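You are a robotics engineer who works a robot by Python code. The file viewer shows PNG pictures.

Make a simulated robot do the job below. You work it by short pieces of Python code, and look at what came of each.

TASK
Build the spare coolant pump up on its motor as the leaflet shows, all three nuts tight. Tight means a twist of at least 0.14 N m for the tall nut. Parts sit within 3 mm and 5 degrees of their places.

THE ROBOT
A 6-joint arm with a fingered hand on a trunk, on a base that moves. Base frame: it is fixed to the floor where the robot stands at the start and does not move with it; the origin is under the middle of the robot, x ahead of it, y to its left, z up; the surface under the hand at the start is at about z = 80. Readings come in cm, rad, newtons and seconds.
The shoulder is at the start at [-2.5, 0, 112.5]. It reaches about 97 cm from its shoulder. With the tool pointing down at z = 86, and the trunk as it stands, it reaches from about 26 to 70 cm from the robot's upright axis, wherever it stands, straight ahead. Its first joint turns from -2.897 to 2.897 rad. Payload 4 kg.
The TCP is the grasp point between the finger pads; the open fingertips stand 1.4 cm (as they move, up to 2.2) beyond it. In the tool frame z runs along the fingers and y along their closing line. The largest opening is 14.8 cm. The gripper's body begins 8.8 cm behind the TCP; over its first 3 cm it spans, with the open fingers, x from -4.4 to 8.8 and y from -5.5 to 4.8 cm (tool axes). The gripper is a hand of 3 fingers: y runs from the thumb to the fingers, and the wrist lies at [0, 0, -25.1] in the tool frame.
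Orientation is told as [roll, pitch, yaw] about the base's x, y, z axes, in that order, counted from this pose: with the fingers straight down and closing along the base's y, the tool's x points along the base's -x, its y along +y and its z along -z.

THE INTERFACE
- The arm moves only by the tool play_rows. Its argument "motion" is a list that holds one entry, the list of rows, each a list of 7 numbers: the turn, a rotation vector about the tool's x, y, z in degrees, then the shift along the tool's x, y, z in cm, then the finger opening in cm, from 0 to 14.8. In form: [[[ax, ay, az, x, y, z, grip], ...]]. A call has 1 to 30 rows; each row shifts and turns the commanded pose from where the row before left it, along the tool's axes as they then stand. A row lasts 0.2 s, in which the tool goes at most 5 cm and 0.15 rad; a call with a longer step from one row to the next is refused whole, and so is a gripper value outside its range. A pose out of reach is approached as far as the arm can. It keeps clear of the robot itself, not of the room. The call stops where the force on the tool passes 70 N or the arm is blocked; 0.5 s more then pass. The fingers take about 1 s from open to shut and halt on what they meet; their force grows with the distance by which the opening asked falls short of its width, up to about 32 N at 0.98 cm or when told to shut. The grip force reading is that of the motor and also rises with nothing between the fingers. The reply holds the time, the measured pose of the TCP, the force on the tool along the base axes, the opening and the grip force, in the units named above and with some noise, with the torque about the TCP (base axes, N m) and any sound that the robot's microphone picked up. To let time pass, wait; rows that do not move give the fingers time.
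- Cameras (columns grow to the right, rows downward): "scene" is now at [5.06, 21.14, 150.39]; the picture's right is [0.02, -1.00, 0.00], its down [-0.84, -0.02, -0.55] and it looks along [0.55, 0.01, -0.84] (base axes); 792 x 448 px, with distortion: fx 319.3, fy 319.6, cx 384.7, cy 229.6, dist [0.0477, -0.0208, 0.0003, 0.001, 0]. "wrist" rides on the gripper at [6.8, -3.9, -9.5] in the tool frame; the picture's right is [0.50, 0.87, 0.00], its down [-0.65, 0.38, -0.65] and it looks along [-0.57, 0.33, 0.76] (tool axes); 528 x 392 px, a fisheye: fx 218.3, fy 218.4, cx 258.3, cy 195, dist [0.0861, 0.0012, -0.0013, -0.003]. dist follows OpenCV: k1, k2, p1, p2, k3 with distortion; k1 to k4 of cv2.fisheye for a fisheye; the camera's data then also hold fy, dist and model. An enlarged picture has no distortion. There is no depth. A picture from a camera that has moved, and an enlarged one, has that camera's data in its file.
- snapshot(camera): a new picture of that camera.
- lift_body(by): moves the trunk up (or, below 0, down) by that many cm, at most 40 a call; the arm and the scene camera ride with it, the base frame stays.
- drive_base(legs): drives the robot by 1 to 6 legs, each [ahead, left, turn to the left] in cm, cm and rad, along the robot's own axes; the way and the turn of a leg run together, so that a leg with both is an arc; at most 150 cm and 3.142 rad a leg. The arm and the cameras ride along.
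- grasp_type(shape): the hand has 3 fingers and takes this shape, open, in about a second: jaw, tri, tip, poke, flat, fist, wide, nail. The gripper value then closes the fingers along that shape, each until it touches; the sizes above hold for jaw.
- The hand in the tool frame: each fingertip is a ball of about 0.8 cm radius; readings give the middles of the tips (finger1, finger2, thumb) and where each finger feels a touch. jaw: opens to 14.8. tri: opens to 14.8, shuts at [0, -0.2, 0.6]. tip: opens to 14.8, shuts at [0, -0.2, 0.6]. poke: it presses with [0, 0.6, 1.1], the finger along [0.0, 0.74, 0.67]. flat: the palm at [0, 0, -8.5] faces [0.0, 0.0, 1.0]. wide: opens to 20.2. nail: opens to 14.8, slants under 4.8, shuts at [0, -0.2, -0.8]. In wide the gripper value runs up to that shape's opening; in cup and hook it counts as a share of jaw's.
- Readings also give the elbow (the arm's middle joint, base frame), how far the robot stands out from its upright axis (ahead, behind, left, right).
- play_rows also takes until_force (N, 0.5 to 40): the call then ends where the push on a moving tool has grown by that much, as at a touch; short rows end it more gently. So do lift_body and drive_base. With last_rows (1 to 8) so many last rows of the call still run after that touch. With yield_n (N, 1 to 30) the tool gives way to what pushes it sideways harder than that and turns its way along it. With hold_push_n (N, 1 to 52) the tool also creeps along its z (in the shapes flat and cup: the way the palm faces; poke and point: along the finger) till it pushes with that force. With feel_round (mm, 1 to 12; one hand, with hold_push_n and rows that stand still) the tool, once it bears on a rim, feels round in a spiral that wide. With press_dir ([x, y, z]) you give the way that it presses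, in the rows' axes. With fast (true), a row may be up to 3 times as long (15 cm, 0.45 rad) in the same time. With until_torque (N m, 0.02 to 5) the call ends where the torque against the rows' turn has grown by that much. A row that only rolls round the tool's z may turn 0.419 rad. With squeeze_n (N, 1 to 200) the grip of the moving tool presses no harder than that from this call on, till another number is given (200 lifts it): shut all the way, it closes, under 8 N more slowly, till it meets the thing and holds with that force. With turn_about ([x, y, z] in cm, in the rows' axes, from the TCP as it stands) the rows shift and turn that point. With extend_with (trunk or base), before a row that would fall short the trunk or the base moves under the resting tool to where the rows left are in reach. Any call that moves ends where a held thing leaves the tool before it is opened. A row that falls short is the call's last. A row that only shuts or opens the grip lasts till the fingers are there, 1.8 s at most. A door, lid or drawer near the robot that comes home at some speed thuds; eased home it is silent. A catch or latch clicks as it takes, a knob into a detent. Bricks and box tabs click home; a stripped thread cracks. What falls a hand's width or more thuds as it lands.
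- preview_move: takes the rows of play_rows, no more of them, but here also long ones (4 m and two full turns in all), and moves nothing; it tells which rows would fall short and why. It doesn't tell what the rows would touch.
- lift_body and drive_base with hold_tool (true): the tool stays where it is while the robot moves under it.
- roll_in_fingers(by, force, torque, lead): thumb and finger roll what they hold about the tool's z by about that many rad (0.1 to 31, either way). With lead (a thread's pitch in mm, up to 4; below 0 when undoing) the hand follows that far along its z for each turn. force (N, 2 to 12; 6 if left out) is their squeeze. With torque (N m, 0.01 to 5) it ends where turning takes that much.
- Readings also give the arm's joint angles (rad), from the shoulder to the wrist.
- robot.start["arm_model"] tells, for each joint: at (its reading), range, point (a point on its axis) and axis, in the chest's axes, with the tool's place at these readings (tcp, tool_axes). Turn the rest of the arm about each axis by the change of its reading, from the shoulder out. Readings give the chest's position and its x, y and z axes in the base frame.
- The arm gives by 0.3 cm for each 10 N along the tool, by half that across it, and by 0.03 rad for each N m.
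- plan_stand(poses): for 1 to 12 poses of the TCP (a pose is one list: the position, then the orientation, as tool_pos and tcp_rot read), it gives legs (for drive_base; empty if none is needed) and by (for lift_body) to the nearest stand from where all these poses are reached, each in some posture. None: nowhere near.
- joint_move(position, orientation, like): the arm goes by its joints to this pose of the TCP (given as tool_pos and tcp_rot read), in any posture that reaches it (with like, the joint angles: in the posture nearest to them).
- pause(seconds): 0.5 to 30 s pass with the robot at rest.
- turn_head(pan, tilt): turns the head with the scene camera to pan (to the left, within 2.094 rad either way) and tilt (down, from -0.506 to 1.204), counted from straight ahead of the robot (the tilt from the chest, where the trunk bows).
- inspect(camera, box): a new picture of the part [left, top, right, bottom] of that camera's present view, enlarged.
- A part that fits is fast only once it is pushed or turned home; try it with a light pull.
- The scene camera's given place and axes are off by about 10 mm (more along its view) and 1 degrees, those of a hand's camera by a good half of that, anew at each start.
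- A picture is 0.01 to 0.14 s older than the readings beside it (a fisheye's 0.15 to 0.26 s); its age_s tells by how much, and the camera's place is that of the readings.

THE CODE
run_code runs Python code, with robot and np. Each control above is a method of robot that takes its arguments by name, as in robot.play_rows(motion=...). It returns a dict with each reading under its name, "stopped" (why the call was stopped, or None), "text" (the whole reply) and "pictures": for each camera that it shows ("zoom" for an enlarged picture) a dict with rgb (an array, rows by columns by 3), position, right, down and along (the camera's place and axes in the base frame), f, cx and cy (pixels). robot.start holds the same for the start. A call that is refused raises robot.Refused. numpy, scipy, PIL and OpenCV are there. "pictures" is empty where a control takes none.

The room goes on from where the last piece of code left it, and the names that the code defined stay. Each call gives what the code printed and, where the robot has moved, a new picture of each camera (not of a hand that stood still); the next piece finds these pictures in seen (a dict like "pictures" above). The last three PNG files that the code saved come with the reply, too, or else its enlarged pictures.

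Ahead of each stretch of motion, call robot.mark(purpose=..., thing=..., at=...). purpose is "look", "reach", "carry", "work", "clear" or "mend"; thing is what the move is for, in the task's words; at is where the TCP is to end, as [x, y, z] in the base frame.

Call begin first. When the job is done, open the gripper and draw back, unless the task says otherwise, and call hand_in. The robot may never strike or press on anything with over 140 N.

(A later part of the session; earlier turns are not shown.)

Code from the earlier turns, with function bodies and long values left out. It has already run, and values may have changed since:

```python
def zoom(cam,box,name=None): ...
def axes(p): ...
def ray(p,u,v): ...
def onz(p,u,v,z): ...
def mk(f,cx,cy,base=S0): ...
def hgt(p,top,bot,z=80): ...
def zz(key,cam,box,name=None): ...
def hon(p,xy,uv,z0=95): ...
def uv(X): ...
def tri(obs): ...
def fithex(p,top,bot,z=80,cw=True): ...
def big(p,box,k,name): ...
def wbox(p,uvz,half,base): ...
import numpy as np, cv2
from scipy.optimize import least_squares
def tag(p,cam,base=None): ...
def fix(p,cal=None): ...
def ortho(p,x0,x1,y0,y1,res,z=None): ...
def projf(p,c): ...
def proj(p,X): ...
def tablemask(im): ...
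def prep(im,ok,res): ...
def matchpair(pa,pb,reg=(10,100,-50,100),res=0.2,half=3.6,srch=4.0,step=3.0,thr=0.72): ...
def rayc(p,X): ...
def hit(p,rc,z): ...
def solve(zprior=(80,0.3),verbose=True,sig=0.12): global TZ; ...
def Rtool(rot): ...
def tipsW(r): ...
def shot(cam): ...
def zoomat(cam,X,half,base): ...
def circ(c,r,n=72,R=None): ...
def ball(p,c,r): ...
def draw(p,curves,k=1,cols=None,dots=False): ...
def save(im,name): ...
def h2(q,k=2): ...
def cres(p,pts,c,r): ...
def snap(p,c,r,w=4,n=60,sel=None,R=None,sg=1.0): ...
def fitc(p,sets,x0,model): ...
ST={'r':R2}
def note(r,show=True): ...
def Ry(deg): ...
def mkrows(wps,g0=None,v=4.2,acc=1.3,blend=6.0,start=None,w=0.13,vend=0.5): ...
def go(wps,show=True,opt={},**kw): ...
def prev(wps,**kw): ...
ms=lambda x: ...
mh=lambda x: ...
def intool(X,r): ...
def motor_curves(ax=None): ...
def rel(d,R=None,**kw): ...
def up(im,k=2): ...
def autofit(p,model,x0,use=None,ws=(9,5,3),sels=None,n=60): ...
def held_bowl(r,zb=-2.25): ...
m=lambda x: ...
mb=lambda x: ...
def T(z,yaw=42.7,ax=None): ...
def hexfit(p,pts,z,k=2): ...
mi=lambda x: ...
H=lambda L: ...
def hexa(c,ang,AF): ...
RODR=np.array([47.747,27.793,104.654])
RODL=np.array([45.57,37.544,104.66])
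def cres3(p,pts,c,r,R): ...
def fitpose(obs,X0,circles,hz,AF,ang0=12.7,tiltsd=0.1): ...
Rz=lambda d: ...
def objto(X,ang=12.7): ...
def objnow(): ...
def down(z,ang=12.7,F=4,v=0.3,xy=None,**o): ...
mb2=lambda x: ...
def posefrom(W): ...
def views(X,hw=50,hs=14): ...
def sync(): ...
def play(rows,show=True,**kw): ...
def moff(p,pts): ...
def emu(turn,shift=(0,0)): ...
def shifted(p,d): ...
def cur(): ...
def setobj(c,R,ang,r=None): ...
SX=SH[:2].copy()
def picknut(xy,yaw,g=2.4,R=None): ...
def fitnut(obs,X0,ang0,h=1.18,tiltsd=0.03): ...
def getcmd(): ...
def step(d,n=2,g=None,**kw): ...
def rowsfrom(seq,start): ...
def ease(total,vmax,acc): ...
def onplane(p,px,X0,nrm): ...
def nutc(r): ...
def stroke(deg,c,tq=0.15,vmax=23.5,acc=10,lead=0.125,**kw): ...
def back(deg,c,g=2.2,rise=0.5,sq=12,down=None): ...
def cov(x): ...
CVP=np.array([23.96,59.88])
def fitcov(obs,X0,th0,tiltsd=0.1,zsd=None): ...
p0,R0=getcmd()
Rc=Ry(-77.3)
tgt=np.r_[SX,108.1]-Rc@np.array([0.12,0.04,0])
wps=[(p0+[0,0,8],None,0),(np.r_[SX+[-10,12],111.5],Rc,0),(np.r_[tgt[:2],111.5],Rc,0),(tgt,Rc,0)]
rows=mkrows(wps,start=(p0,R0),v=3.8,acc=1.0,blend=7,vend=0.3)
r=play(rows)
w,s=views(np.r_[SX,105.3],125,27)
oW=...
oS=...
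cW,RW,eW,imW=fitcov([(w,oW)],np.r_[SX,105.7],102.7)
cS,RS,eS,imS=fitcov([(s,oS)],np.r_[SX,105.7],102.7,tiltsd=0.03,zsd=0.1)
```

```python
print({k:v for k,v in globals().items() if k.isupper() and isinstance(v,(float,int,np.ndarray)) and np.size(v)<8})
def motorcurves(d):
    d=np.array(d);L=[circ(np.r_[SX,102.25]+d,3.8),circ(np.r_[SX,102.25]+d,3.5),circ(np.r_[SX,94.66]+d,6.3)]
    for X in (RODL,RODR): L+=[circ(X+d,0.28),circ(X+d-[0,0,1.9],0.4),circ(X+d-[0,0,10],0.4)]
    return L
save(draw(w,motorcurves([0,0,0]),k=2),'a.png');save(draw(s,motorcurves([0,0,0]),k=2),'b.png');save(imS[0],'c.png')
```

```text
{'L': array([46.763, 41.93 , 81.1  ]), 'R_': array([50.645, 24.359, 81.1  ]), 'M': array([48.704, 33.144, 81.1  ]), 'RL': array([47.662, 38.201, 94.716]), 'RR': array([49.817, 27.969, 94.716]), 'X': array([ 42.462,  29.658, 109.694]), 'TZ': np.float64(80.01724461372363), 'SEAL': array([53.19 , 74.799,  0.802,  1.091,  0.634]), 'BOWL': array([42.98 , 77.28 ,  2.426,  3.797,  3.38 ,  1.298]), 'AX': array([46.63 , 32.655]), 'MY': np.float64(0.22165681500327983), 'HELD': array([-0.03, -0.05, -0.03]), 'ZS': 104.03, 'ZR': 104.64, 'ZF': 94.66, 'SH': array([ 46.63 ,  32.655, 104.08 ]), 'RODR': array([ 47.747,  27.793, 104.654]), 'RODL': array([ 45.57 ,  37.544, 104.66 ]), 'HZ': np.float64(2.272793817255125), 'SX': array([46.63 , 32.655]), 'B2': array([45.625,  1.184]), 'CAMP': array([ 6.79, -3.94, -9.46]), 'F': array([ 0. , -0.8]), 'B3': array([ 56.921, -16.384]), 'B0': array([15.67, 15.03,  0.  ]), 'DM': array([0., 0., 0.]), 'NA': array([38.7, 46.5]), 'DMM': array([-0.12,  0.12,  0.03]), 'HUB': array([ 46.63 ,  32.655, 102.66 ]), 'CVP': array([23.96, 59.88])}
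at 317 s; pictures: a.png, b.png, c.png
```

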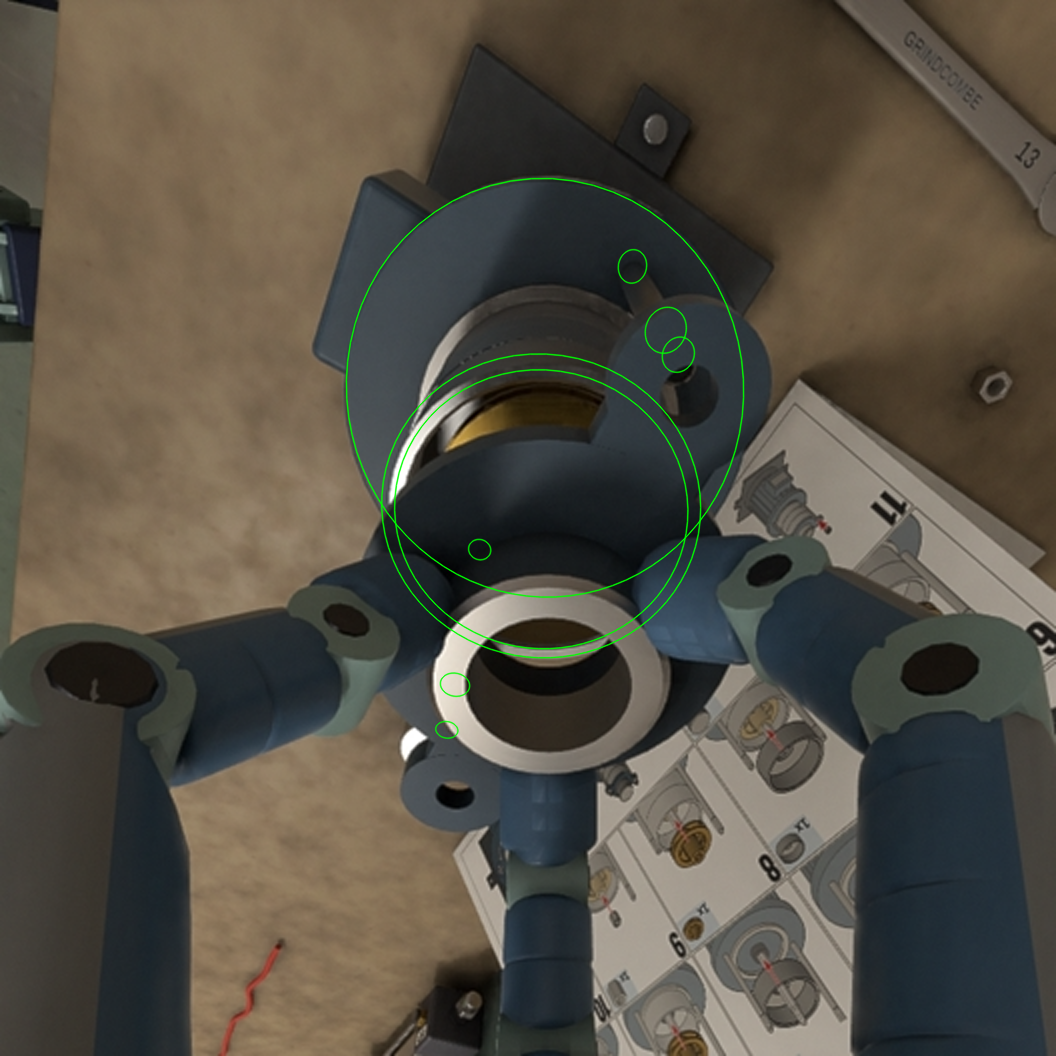

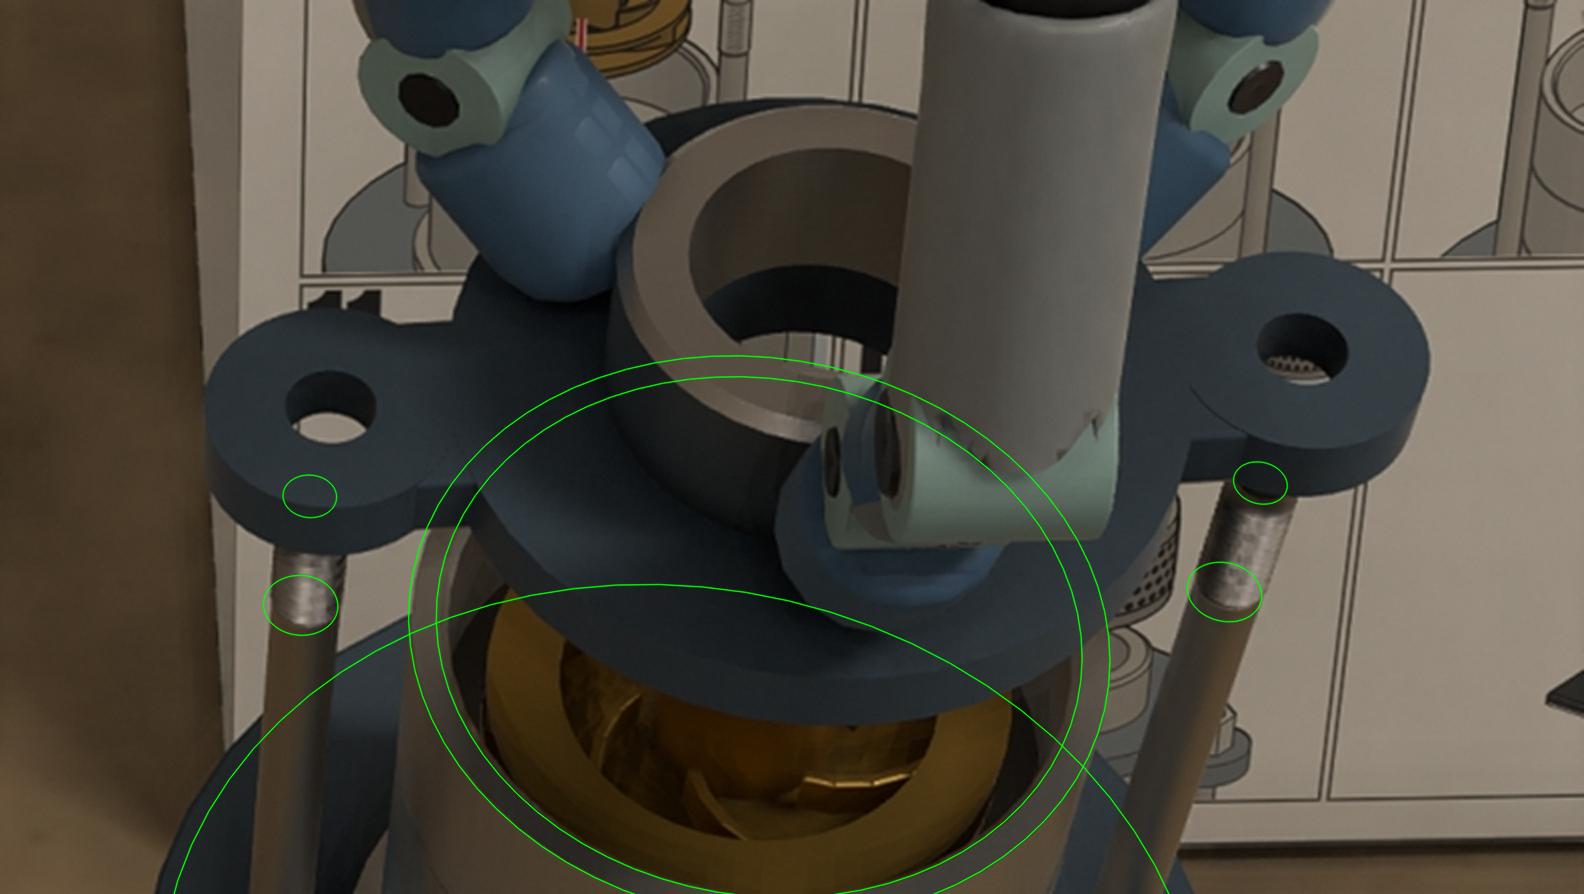

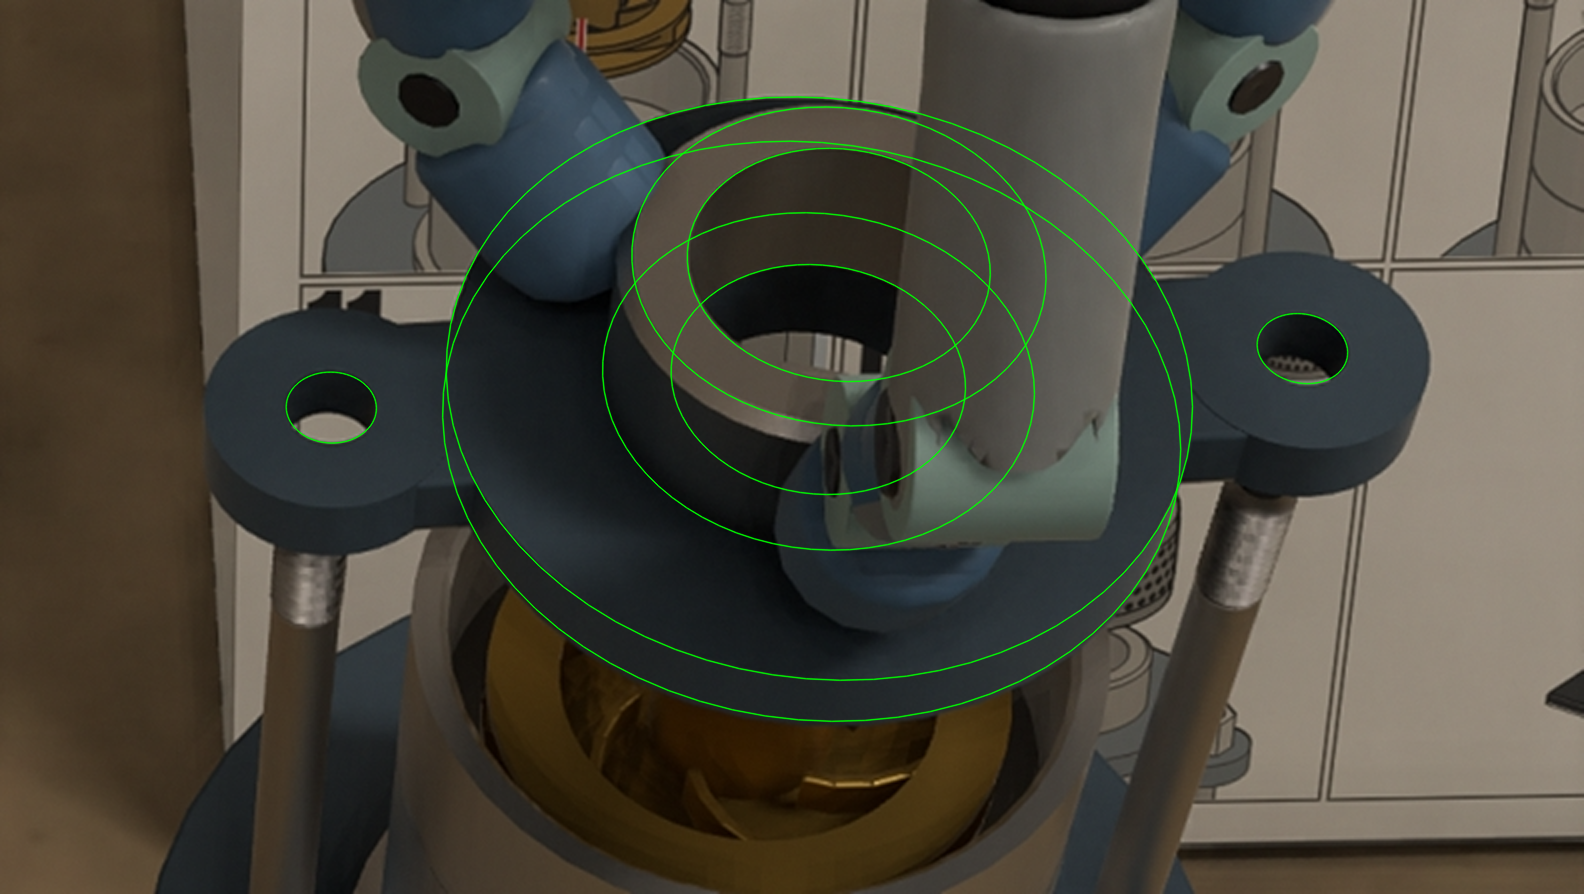

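```python
I3=np.eye(3)
def regw(d):
    res=cres3(w,np.array(H([(388,495),(410,426),(465,383),(540,364),(600,372),(548,667)])),np.r_[SX,102.25]+d,3.8,I3)
    res+=cres3(w,np.array(H([(548,651),(505,644),(595,640)])),np.r_[SX,102.25]+d,3.38,I3)
    res+=cres3(w,np.array(H([(430,385),(470,315),(545,285),(615,305)])),np.r_[SX,94.66+0.3]+d,3.8,I3)[:0]
    res+=list(0.7*(proj(w,RODL+d-[0,0,10])[0]-h2((636,277))))
    return res+[d[2]/0.15]
dW=least_squares(regw,np.zeros(3),loss='soft_l1');print(dW.x,dW.fun.round(1));dW=dW.x
def lat(p,X,q):
    a,b=proj(p,X)[0],proj(p,X-[0,0,3])[0];u=h2(q);return ((b-a)[0]*(u-a)[1]-(b-a)[1]*(u-a)[0])/np.linalg.norm(b-a)
def regs(d):
    res=[lat(s,RODL+d,(308,580)),lat(s,RODL+d,(287,860)),lat(s,RODR+d,(1245,545)),lat(s,RODR+d,(1150,860))]
    res+=cres3(s,np.array(H([(413,600),(440,750),(530,850),(1108,650),(1065,800),(985,875)])),np.r_[SX,102.25]+d,3.8,I3)
    return res+[d[2]/0.05]
dS=least_squares(regs,np.zeros(3),loss='soft_l1');print(dS.x,dS.fun.round(1));dS=dS.x
print('W',cW-dW-np.r_[SX,0],'S',cS-dS-np.r_[SX,0])
cJ,RJ,eJ,imJ=fitcov([(shifted(w,dW),oW),(shifted(s,dS),oS)],np.r_[SX,105.7],102.7,tiltsd=0.03)
print(cJ-np.r_[SX,0])
save(draw(w,motorcurves(dW),k=2),'a.png');save(draw(s,motorcurves(dS),k=2),'b.png');save(imJ[0],'c.png')
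```

```text
[ 0.19  -0.072  0.017] [ 0.4 -1.9  0.2  0.4 -0.6 -2.  -0.2  0.3  1.1 -0.4 -1.1  0.1]
[-0.117 -0.039 -0.037] [-1.6 -2.9  0.1 -4.4  0.8 -1.4 -0.8  1.2  2.7  2.5 -0.7]
W [  0.199  -0.057 105.72 ] S [  0.356  -0.058 105.61 ]
cover base [ 46.852  32.609 105.75 ] tilt [-0.861  0.008] ears 105.36 res 1.11
[  0.222  -0.046 105.75 ]
at 317 s; pictures: a.png, b.png, c.png
```

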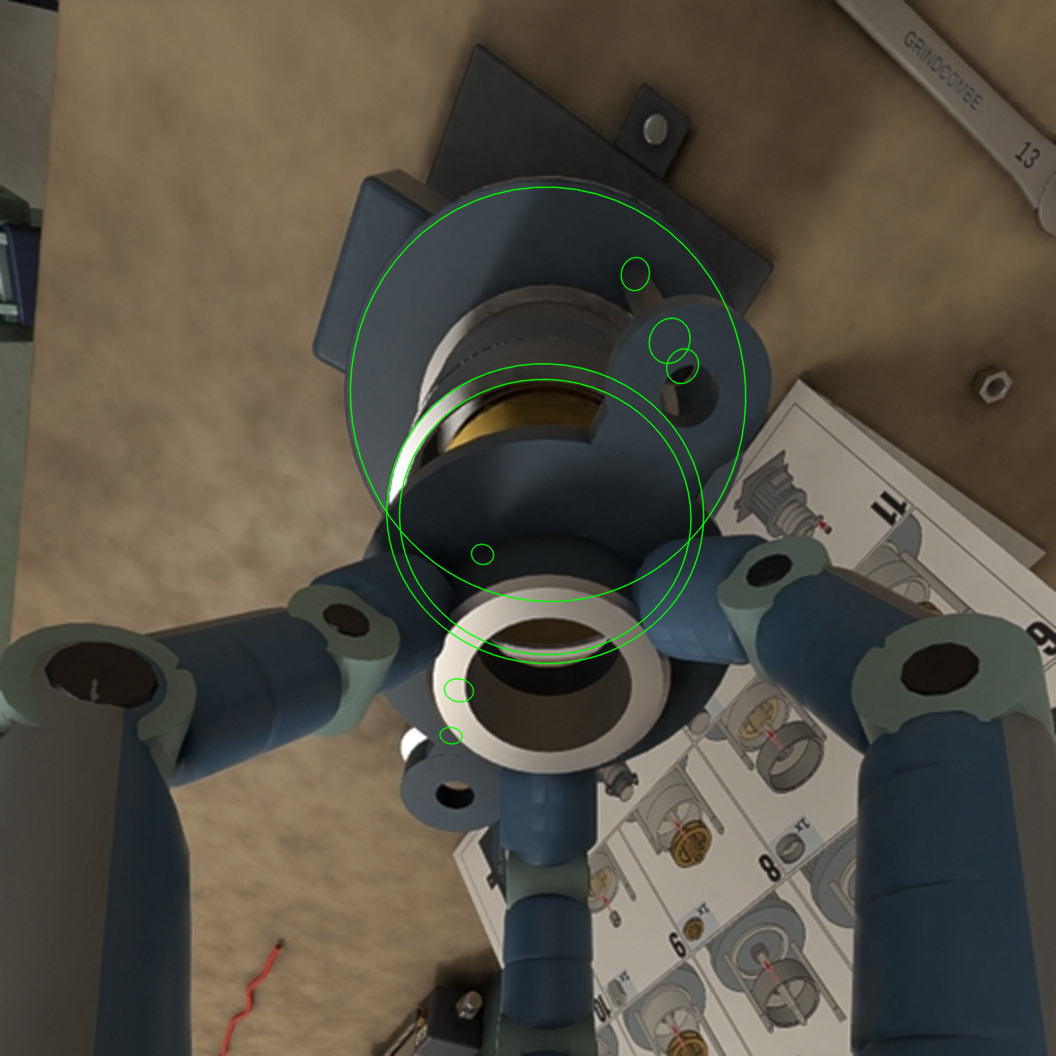

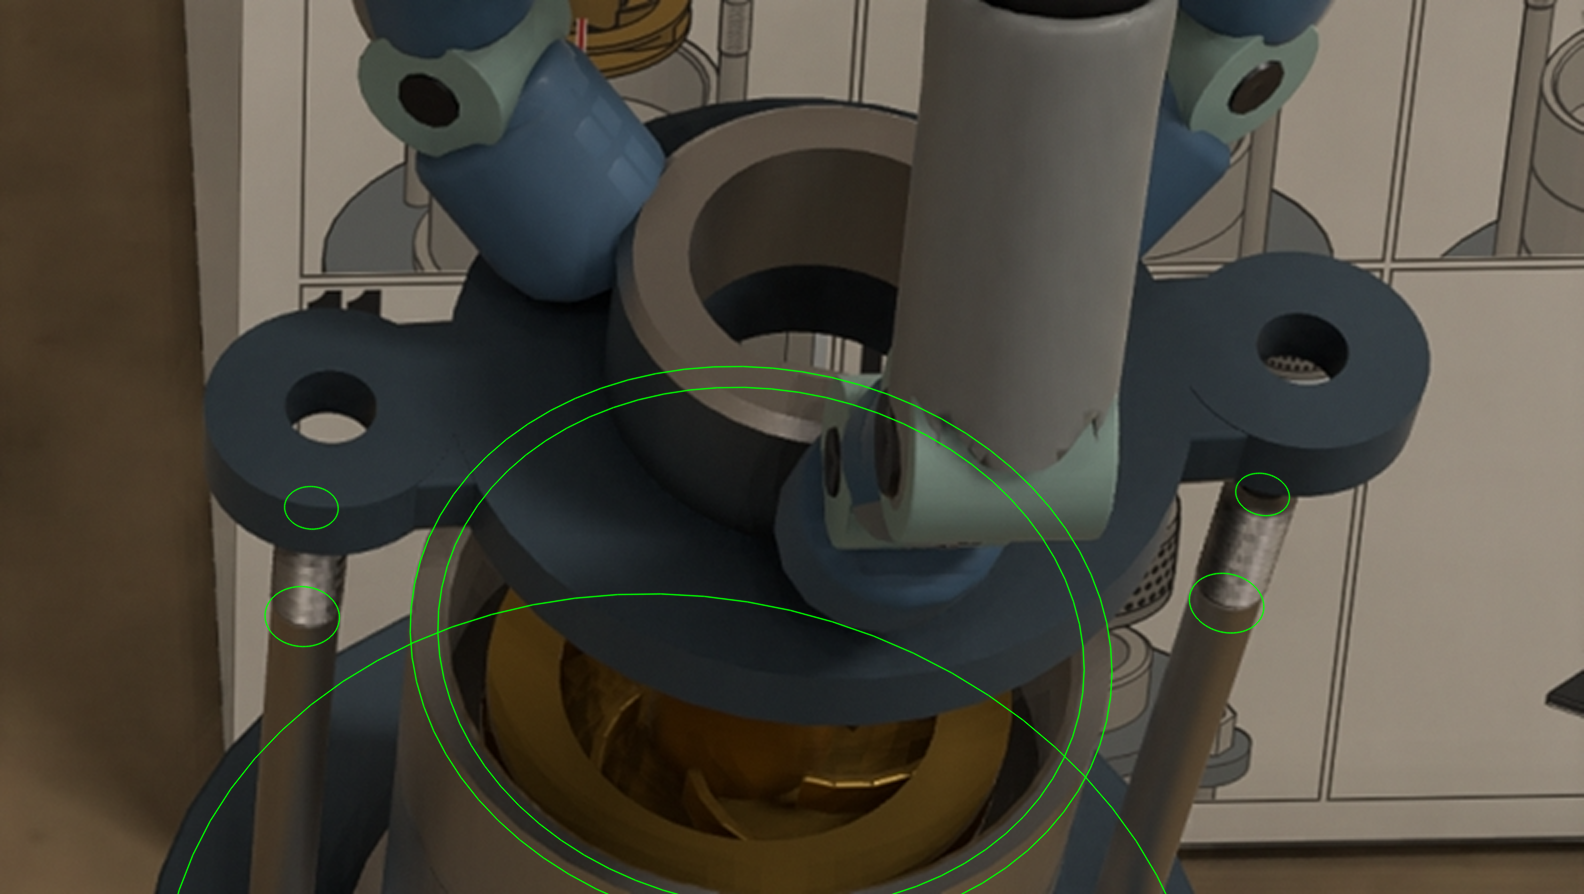

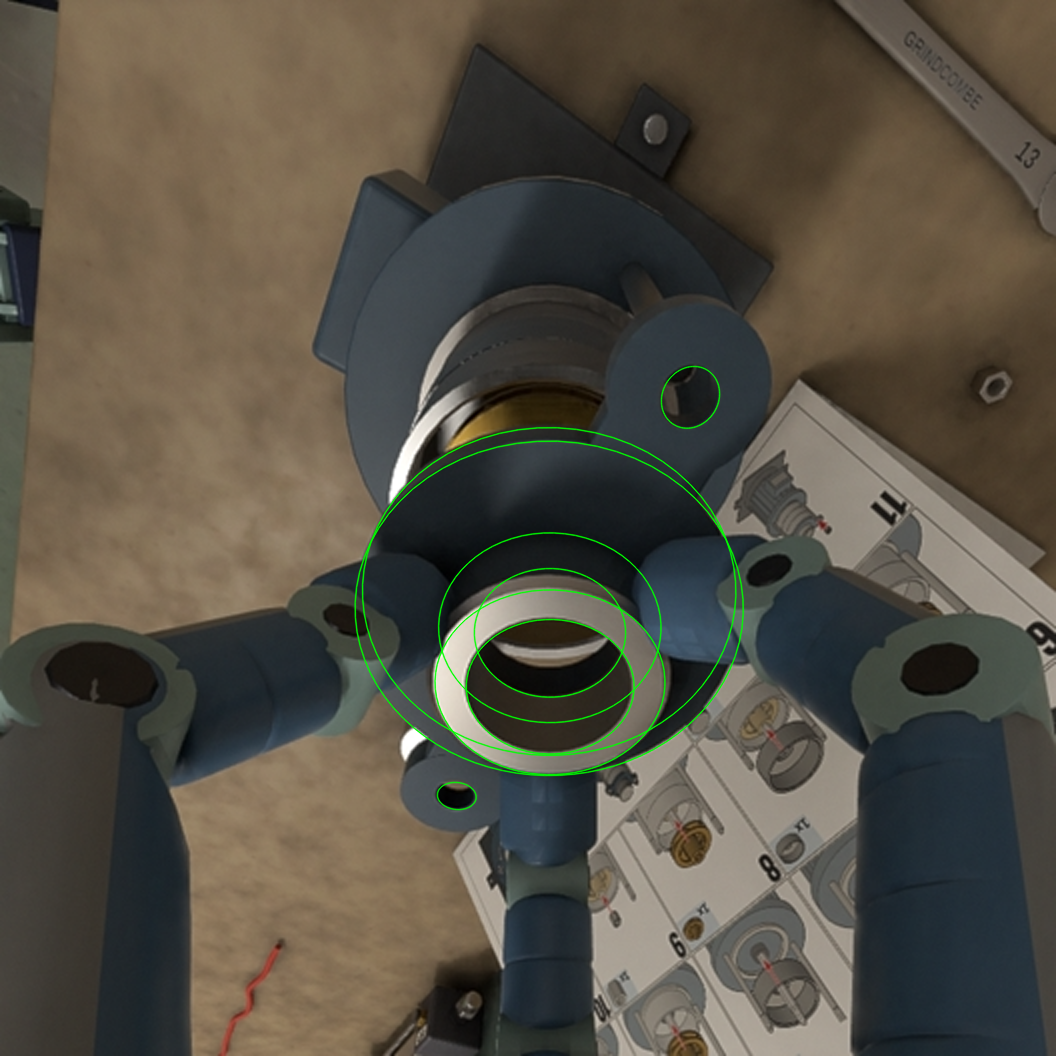

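```python
def corr(d,rv,n=3,about=(0,0,2.4),**kw):
    R0=cur()[1];rt=np.degrees(R0.T@np.radians(rv))/n;dt=R0.T@np.array(d)/n
    return play([[*map(float,rt),*map(float,dt),ST['g']]]*n,turn_about=[float(x) for x in about],**kw)
r=corr([-0.17,0.02,-0.8],[0.8,0,-2.6],about=(0.15,0.15,2.4),until_force=3)
w,s=views(np.r_[SX,104.8],100,27)
save(up(w['rgb']),'a.png');save(up(s['rgb']),'b.png')
```

```text
t: 318.2 | tool_pos: [46.52, 32.43, 107.21] | tcp_rot: [0.003, 0.015, -1.396] | ft_force: [0.5, 0.2, -4.0] | torque: [0.0, 0.03, 0.0] | opening: 3.82 | finger_force: 18.0 | fingertips: [[2.35, 1.44, 0.61], [-2.22, 1.27, 0.47], [-0.02, -2.47, 0.47]] | touch: [[2.08, 1.13, 0.58], [-1.7, 0.97, 0.45], [0.02, -2.06, 0.58]] | joint angles: [-0.024, -0.033, 0.0, 2.091, 0.01, 0.944, 0.33] | joints allow a turn about the tool's z of: [2.618, -3.316]
   pic pose [ 46.479  32.323 107.246] [ 0.002  0.013 -1.397]
settled [ 46.479  32.323 107.246] [ 0.002  0.013 -1.397] zoom pose diff [0. 0. 0.]
at 318 s; pictures: scene, wrist, a.png, b.png
```

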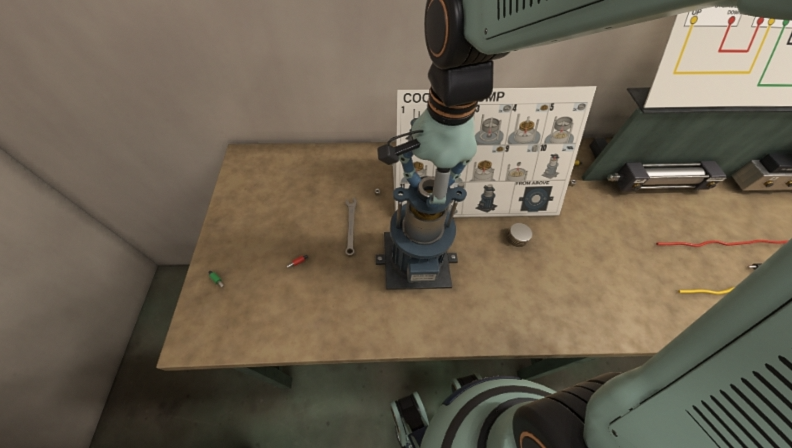

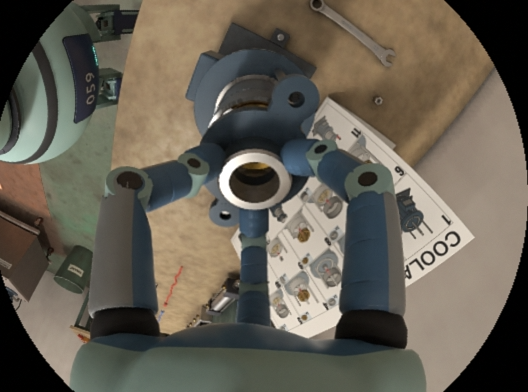

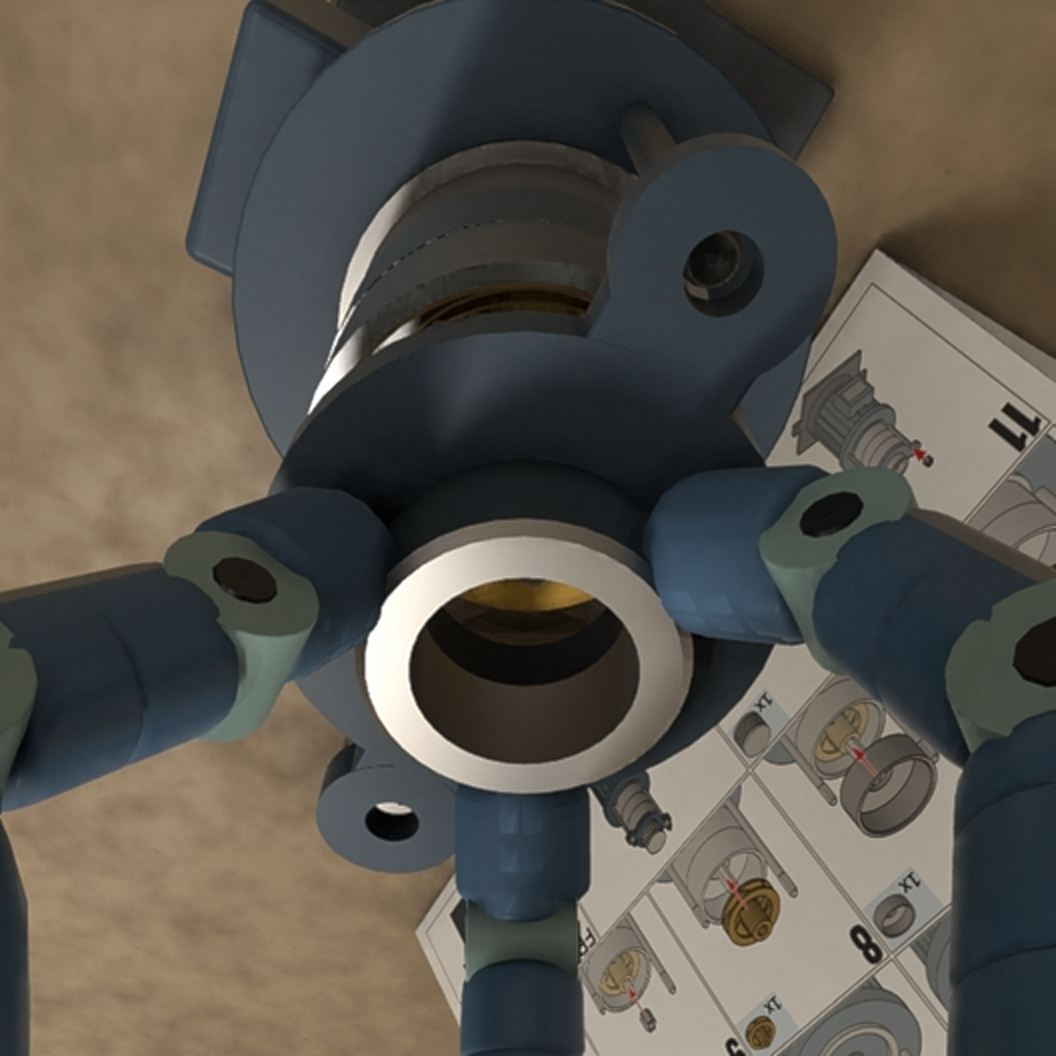

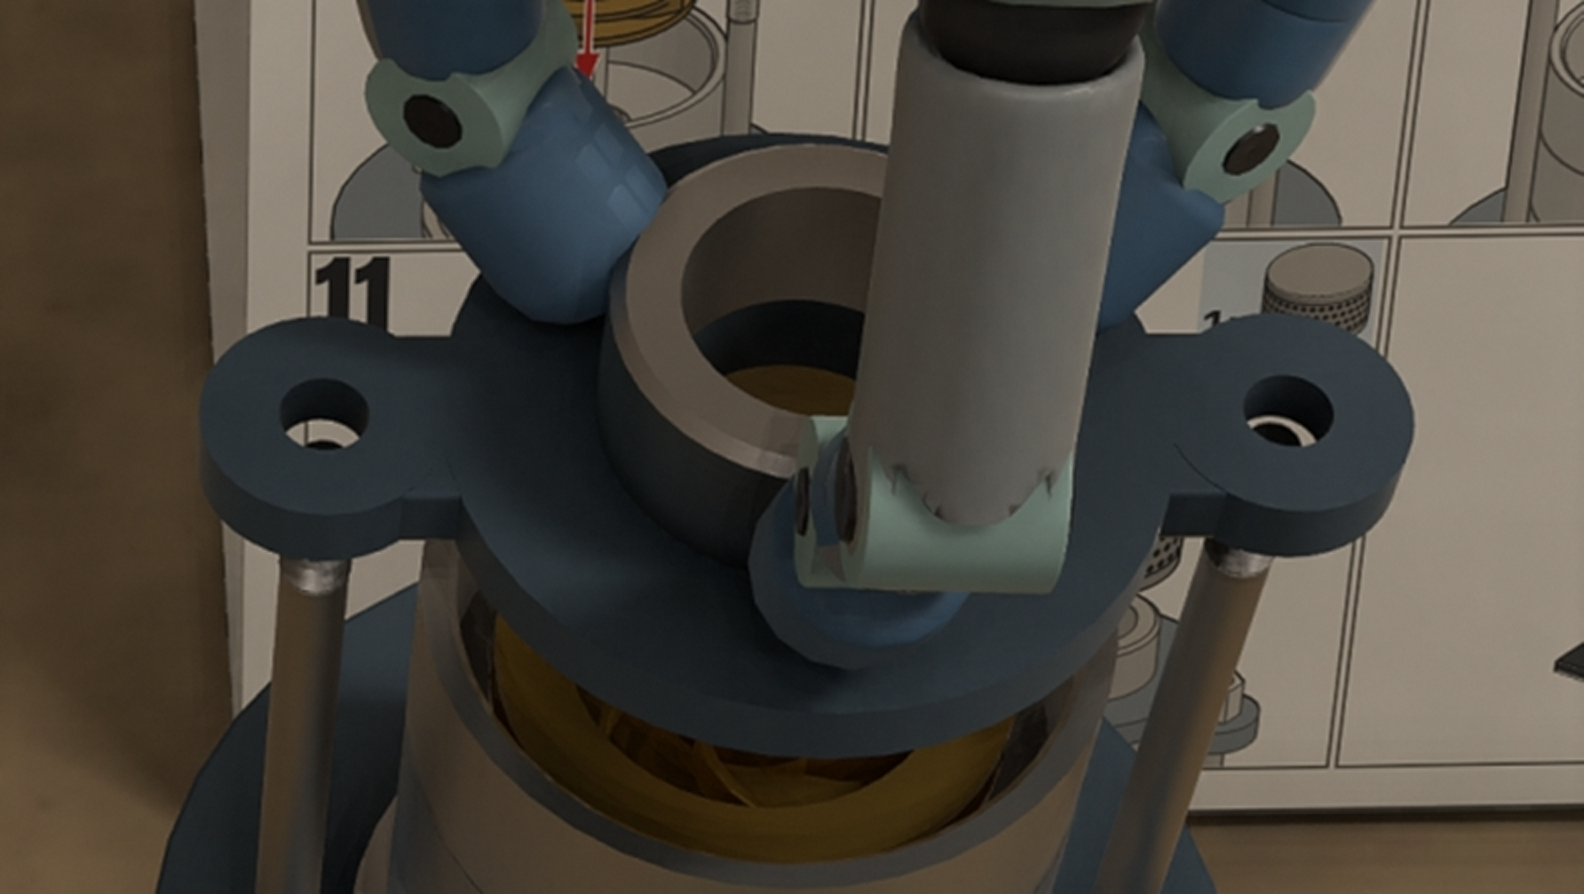

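```python
R0=cur()[1]
r=play([[0,0,0,*map(float,R0.T@[0,0,-z]),0.0] for z in [0.2,0.25,0.3,0.4,0.4,0.4,0.3,0.2,0.15,0.15,0.15,0.15]],until_force=6)
w,s=views(np.r_[SX,103.2],110,27)
save(up(w['rgb']),'a.png');save(up(s['rgb']),'b.png')
```

```text
t: 321.0 | tool_pos: [46.53, 32.52, 104.84] | tcp_rot: [0.001, 0.014, -1.391] | ft_force: [2.5, 0.6, -2.2] | torque: [0.04, 0.01, 0.12] | opening: 3.79 | finger_force: 18.0 | fingertips: [[2.35, 1.44, 0.61], [-2.2, 1.42, 0.48], [-0.02, -2.47, 0.47]] | touch: [[2.05, 1.22, 0.58], [-1.73, 1.12, 0.53], [0.01, -1.97, 0.5]] | joint angles: [-0.024, 0.002, 0.0, 2.129, 0.012, 0.869, 0.326] | joints allow a turn about the tool's z of: [2.618, -3.316] | stopped in row 11: the force on the tool changed by as much as was asked; the commanded pose now lies on the row's line, as far along as the tool got
   pic pose [ 46.496  32.37  104.697] [ 0.002  0.015 -1.391]
settled [ 46.496  32.37  104.697] [ 0.002  0.015 -1.391] zoom pose diff [0. 0. 0.]
at 321 s; pictures: scene, wrist, a.png, b.png
```

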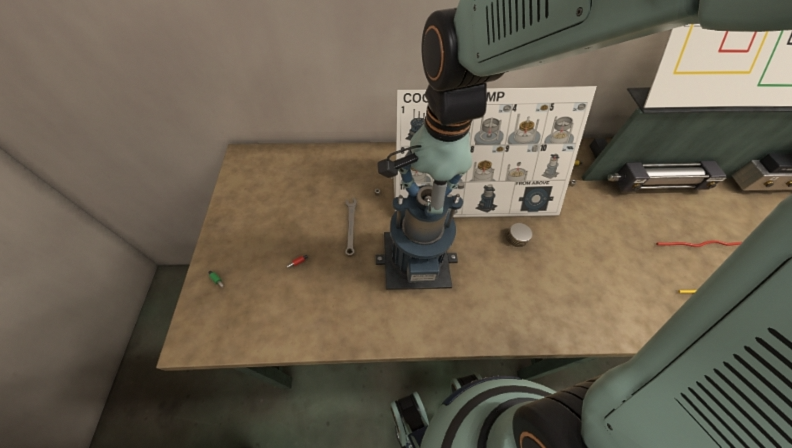

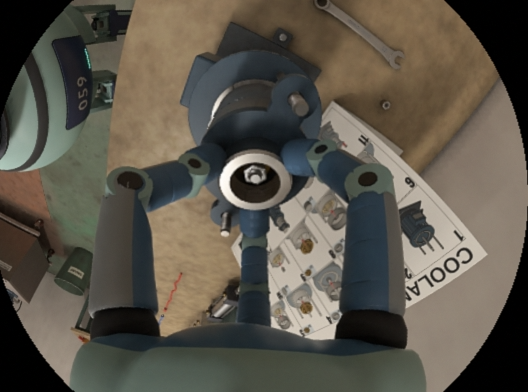

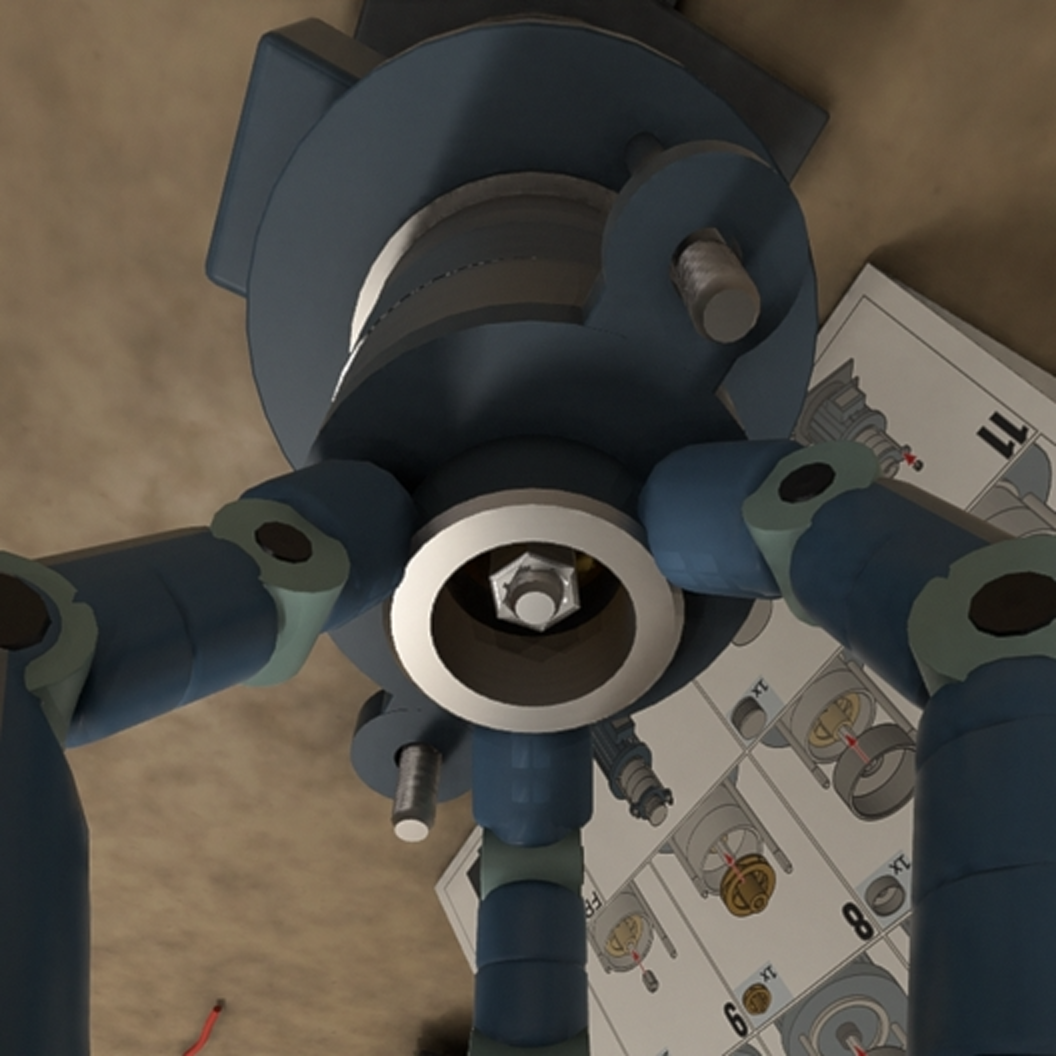

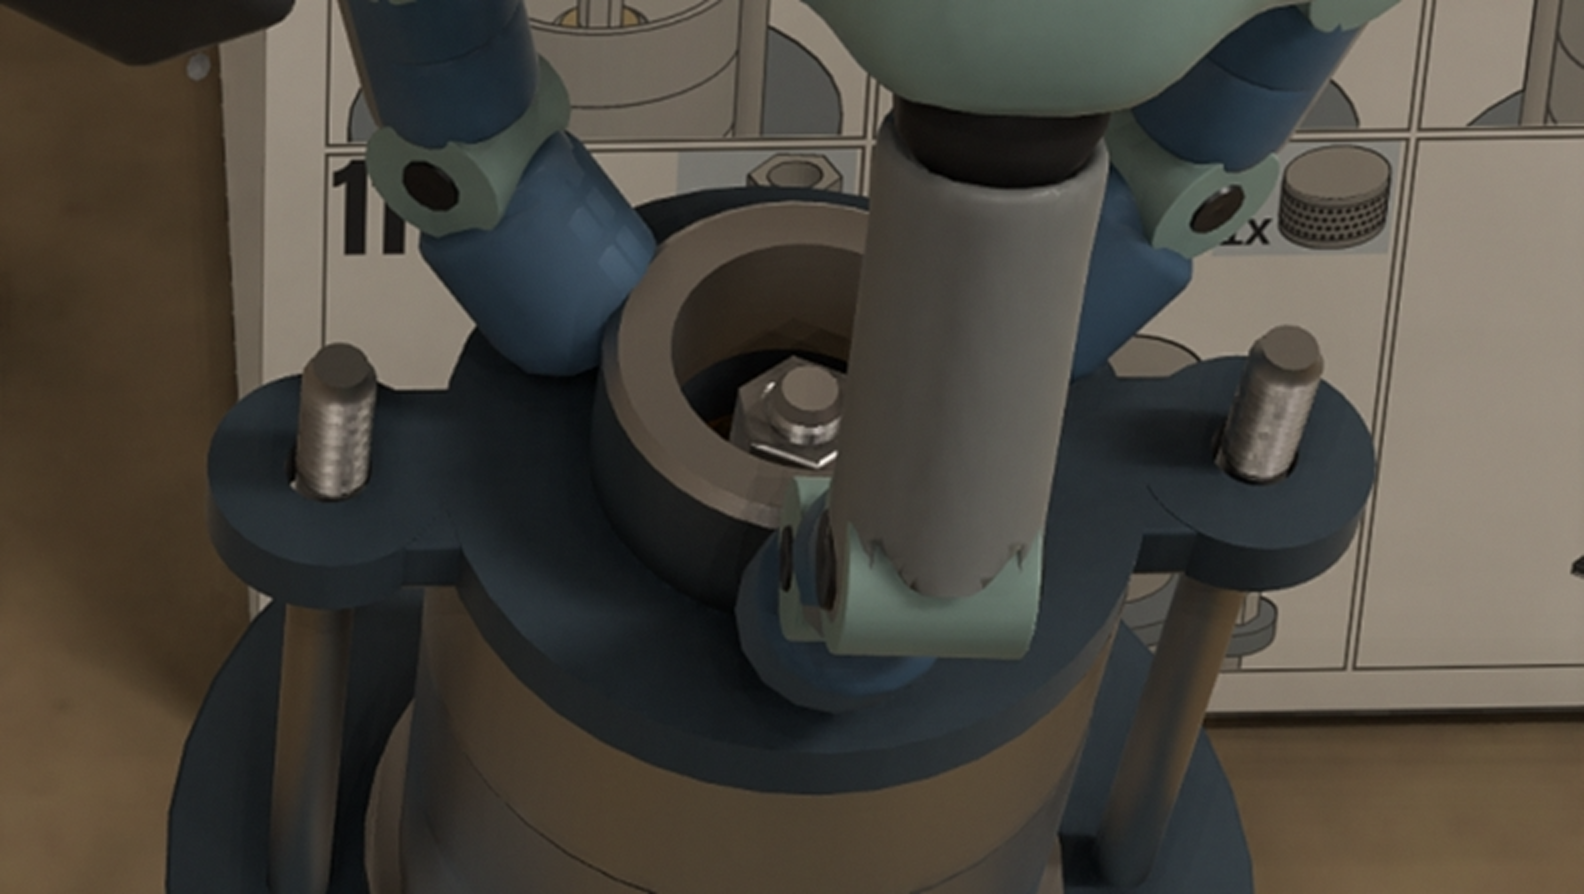

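```python
S=shot('scene');hz=fix(zoomat('scene',np.r_[SX,118.],95,S))
pt=np.array(ST['r']['tool_pos'])
save(draw(hz,[circ(pt+[0,0,h],r_) for h,r_ in [(9,4.8),(11,4.0),(14,3.3),(19,4.0),(25,5.0)]],k=2),'a.png')
W=shot('wrist');NB=np.array([64.4,45.78]);nb=fix(zoomat('wrist',np.r_[NB,84.],70,W))
n_=np.array([np.cos(np.radians(12)),np.sin(np.radians(12))]);t_=np.array([-n_[1],n_[0]])
def UV(u,v,z): return np.r_[u*n_+v*t_,z]
edge=np.array([UV(64.4+0.551*(z-80),26.7,z) for z in np.linspace(80,106.5,20)])
save(draw(nb,[edge,hexa(np.r_[NB,81.18],4.1,1.31)],k=2),'b.png')
ns=fix(zoomat('scene',np.r_[NB,84.],30,S));save(draw(ns,[edge,hexa(np.r_[NB,81.18],4.1,1.31)],k=2),'c.png')
```

```text
at 321 s; pictures: a.png, b.png, c.png
```

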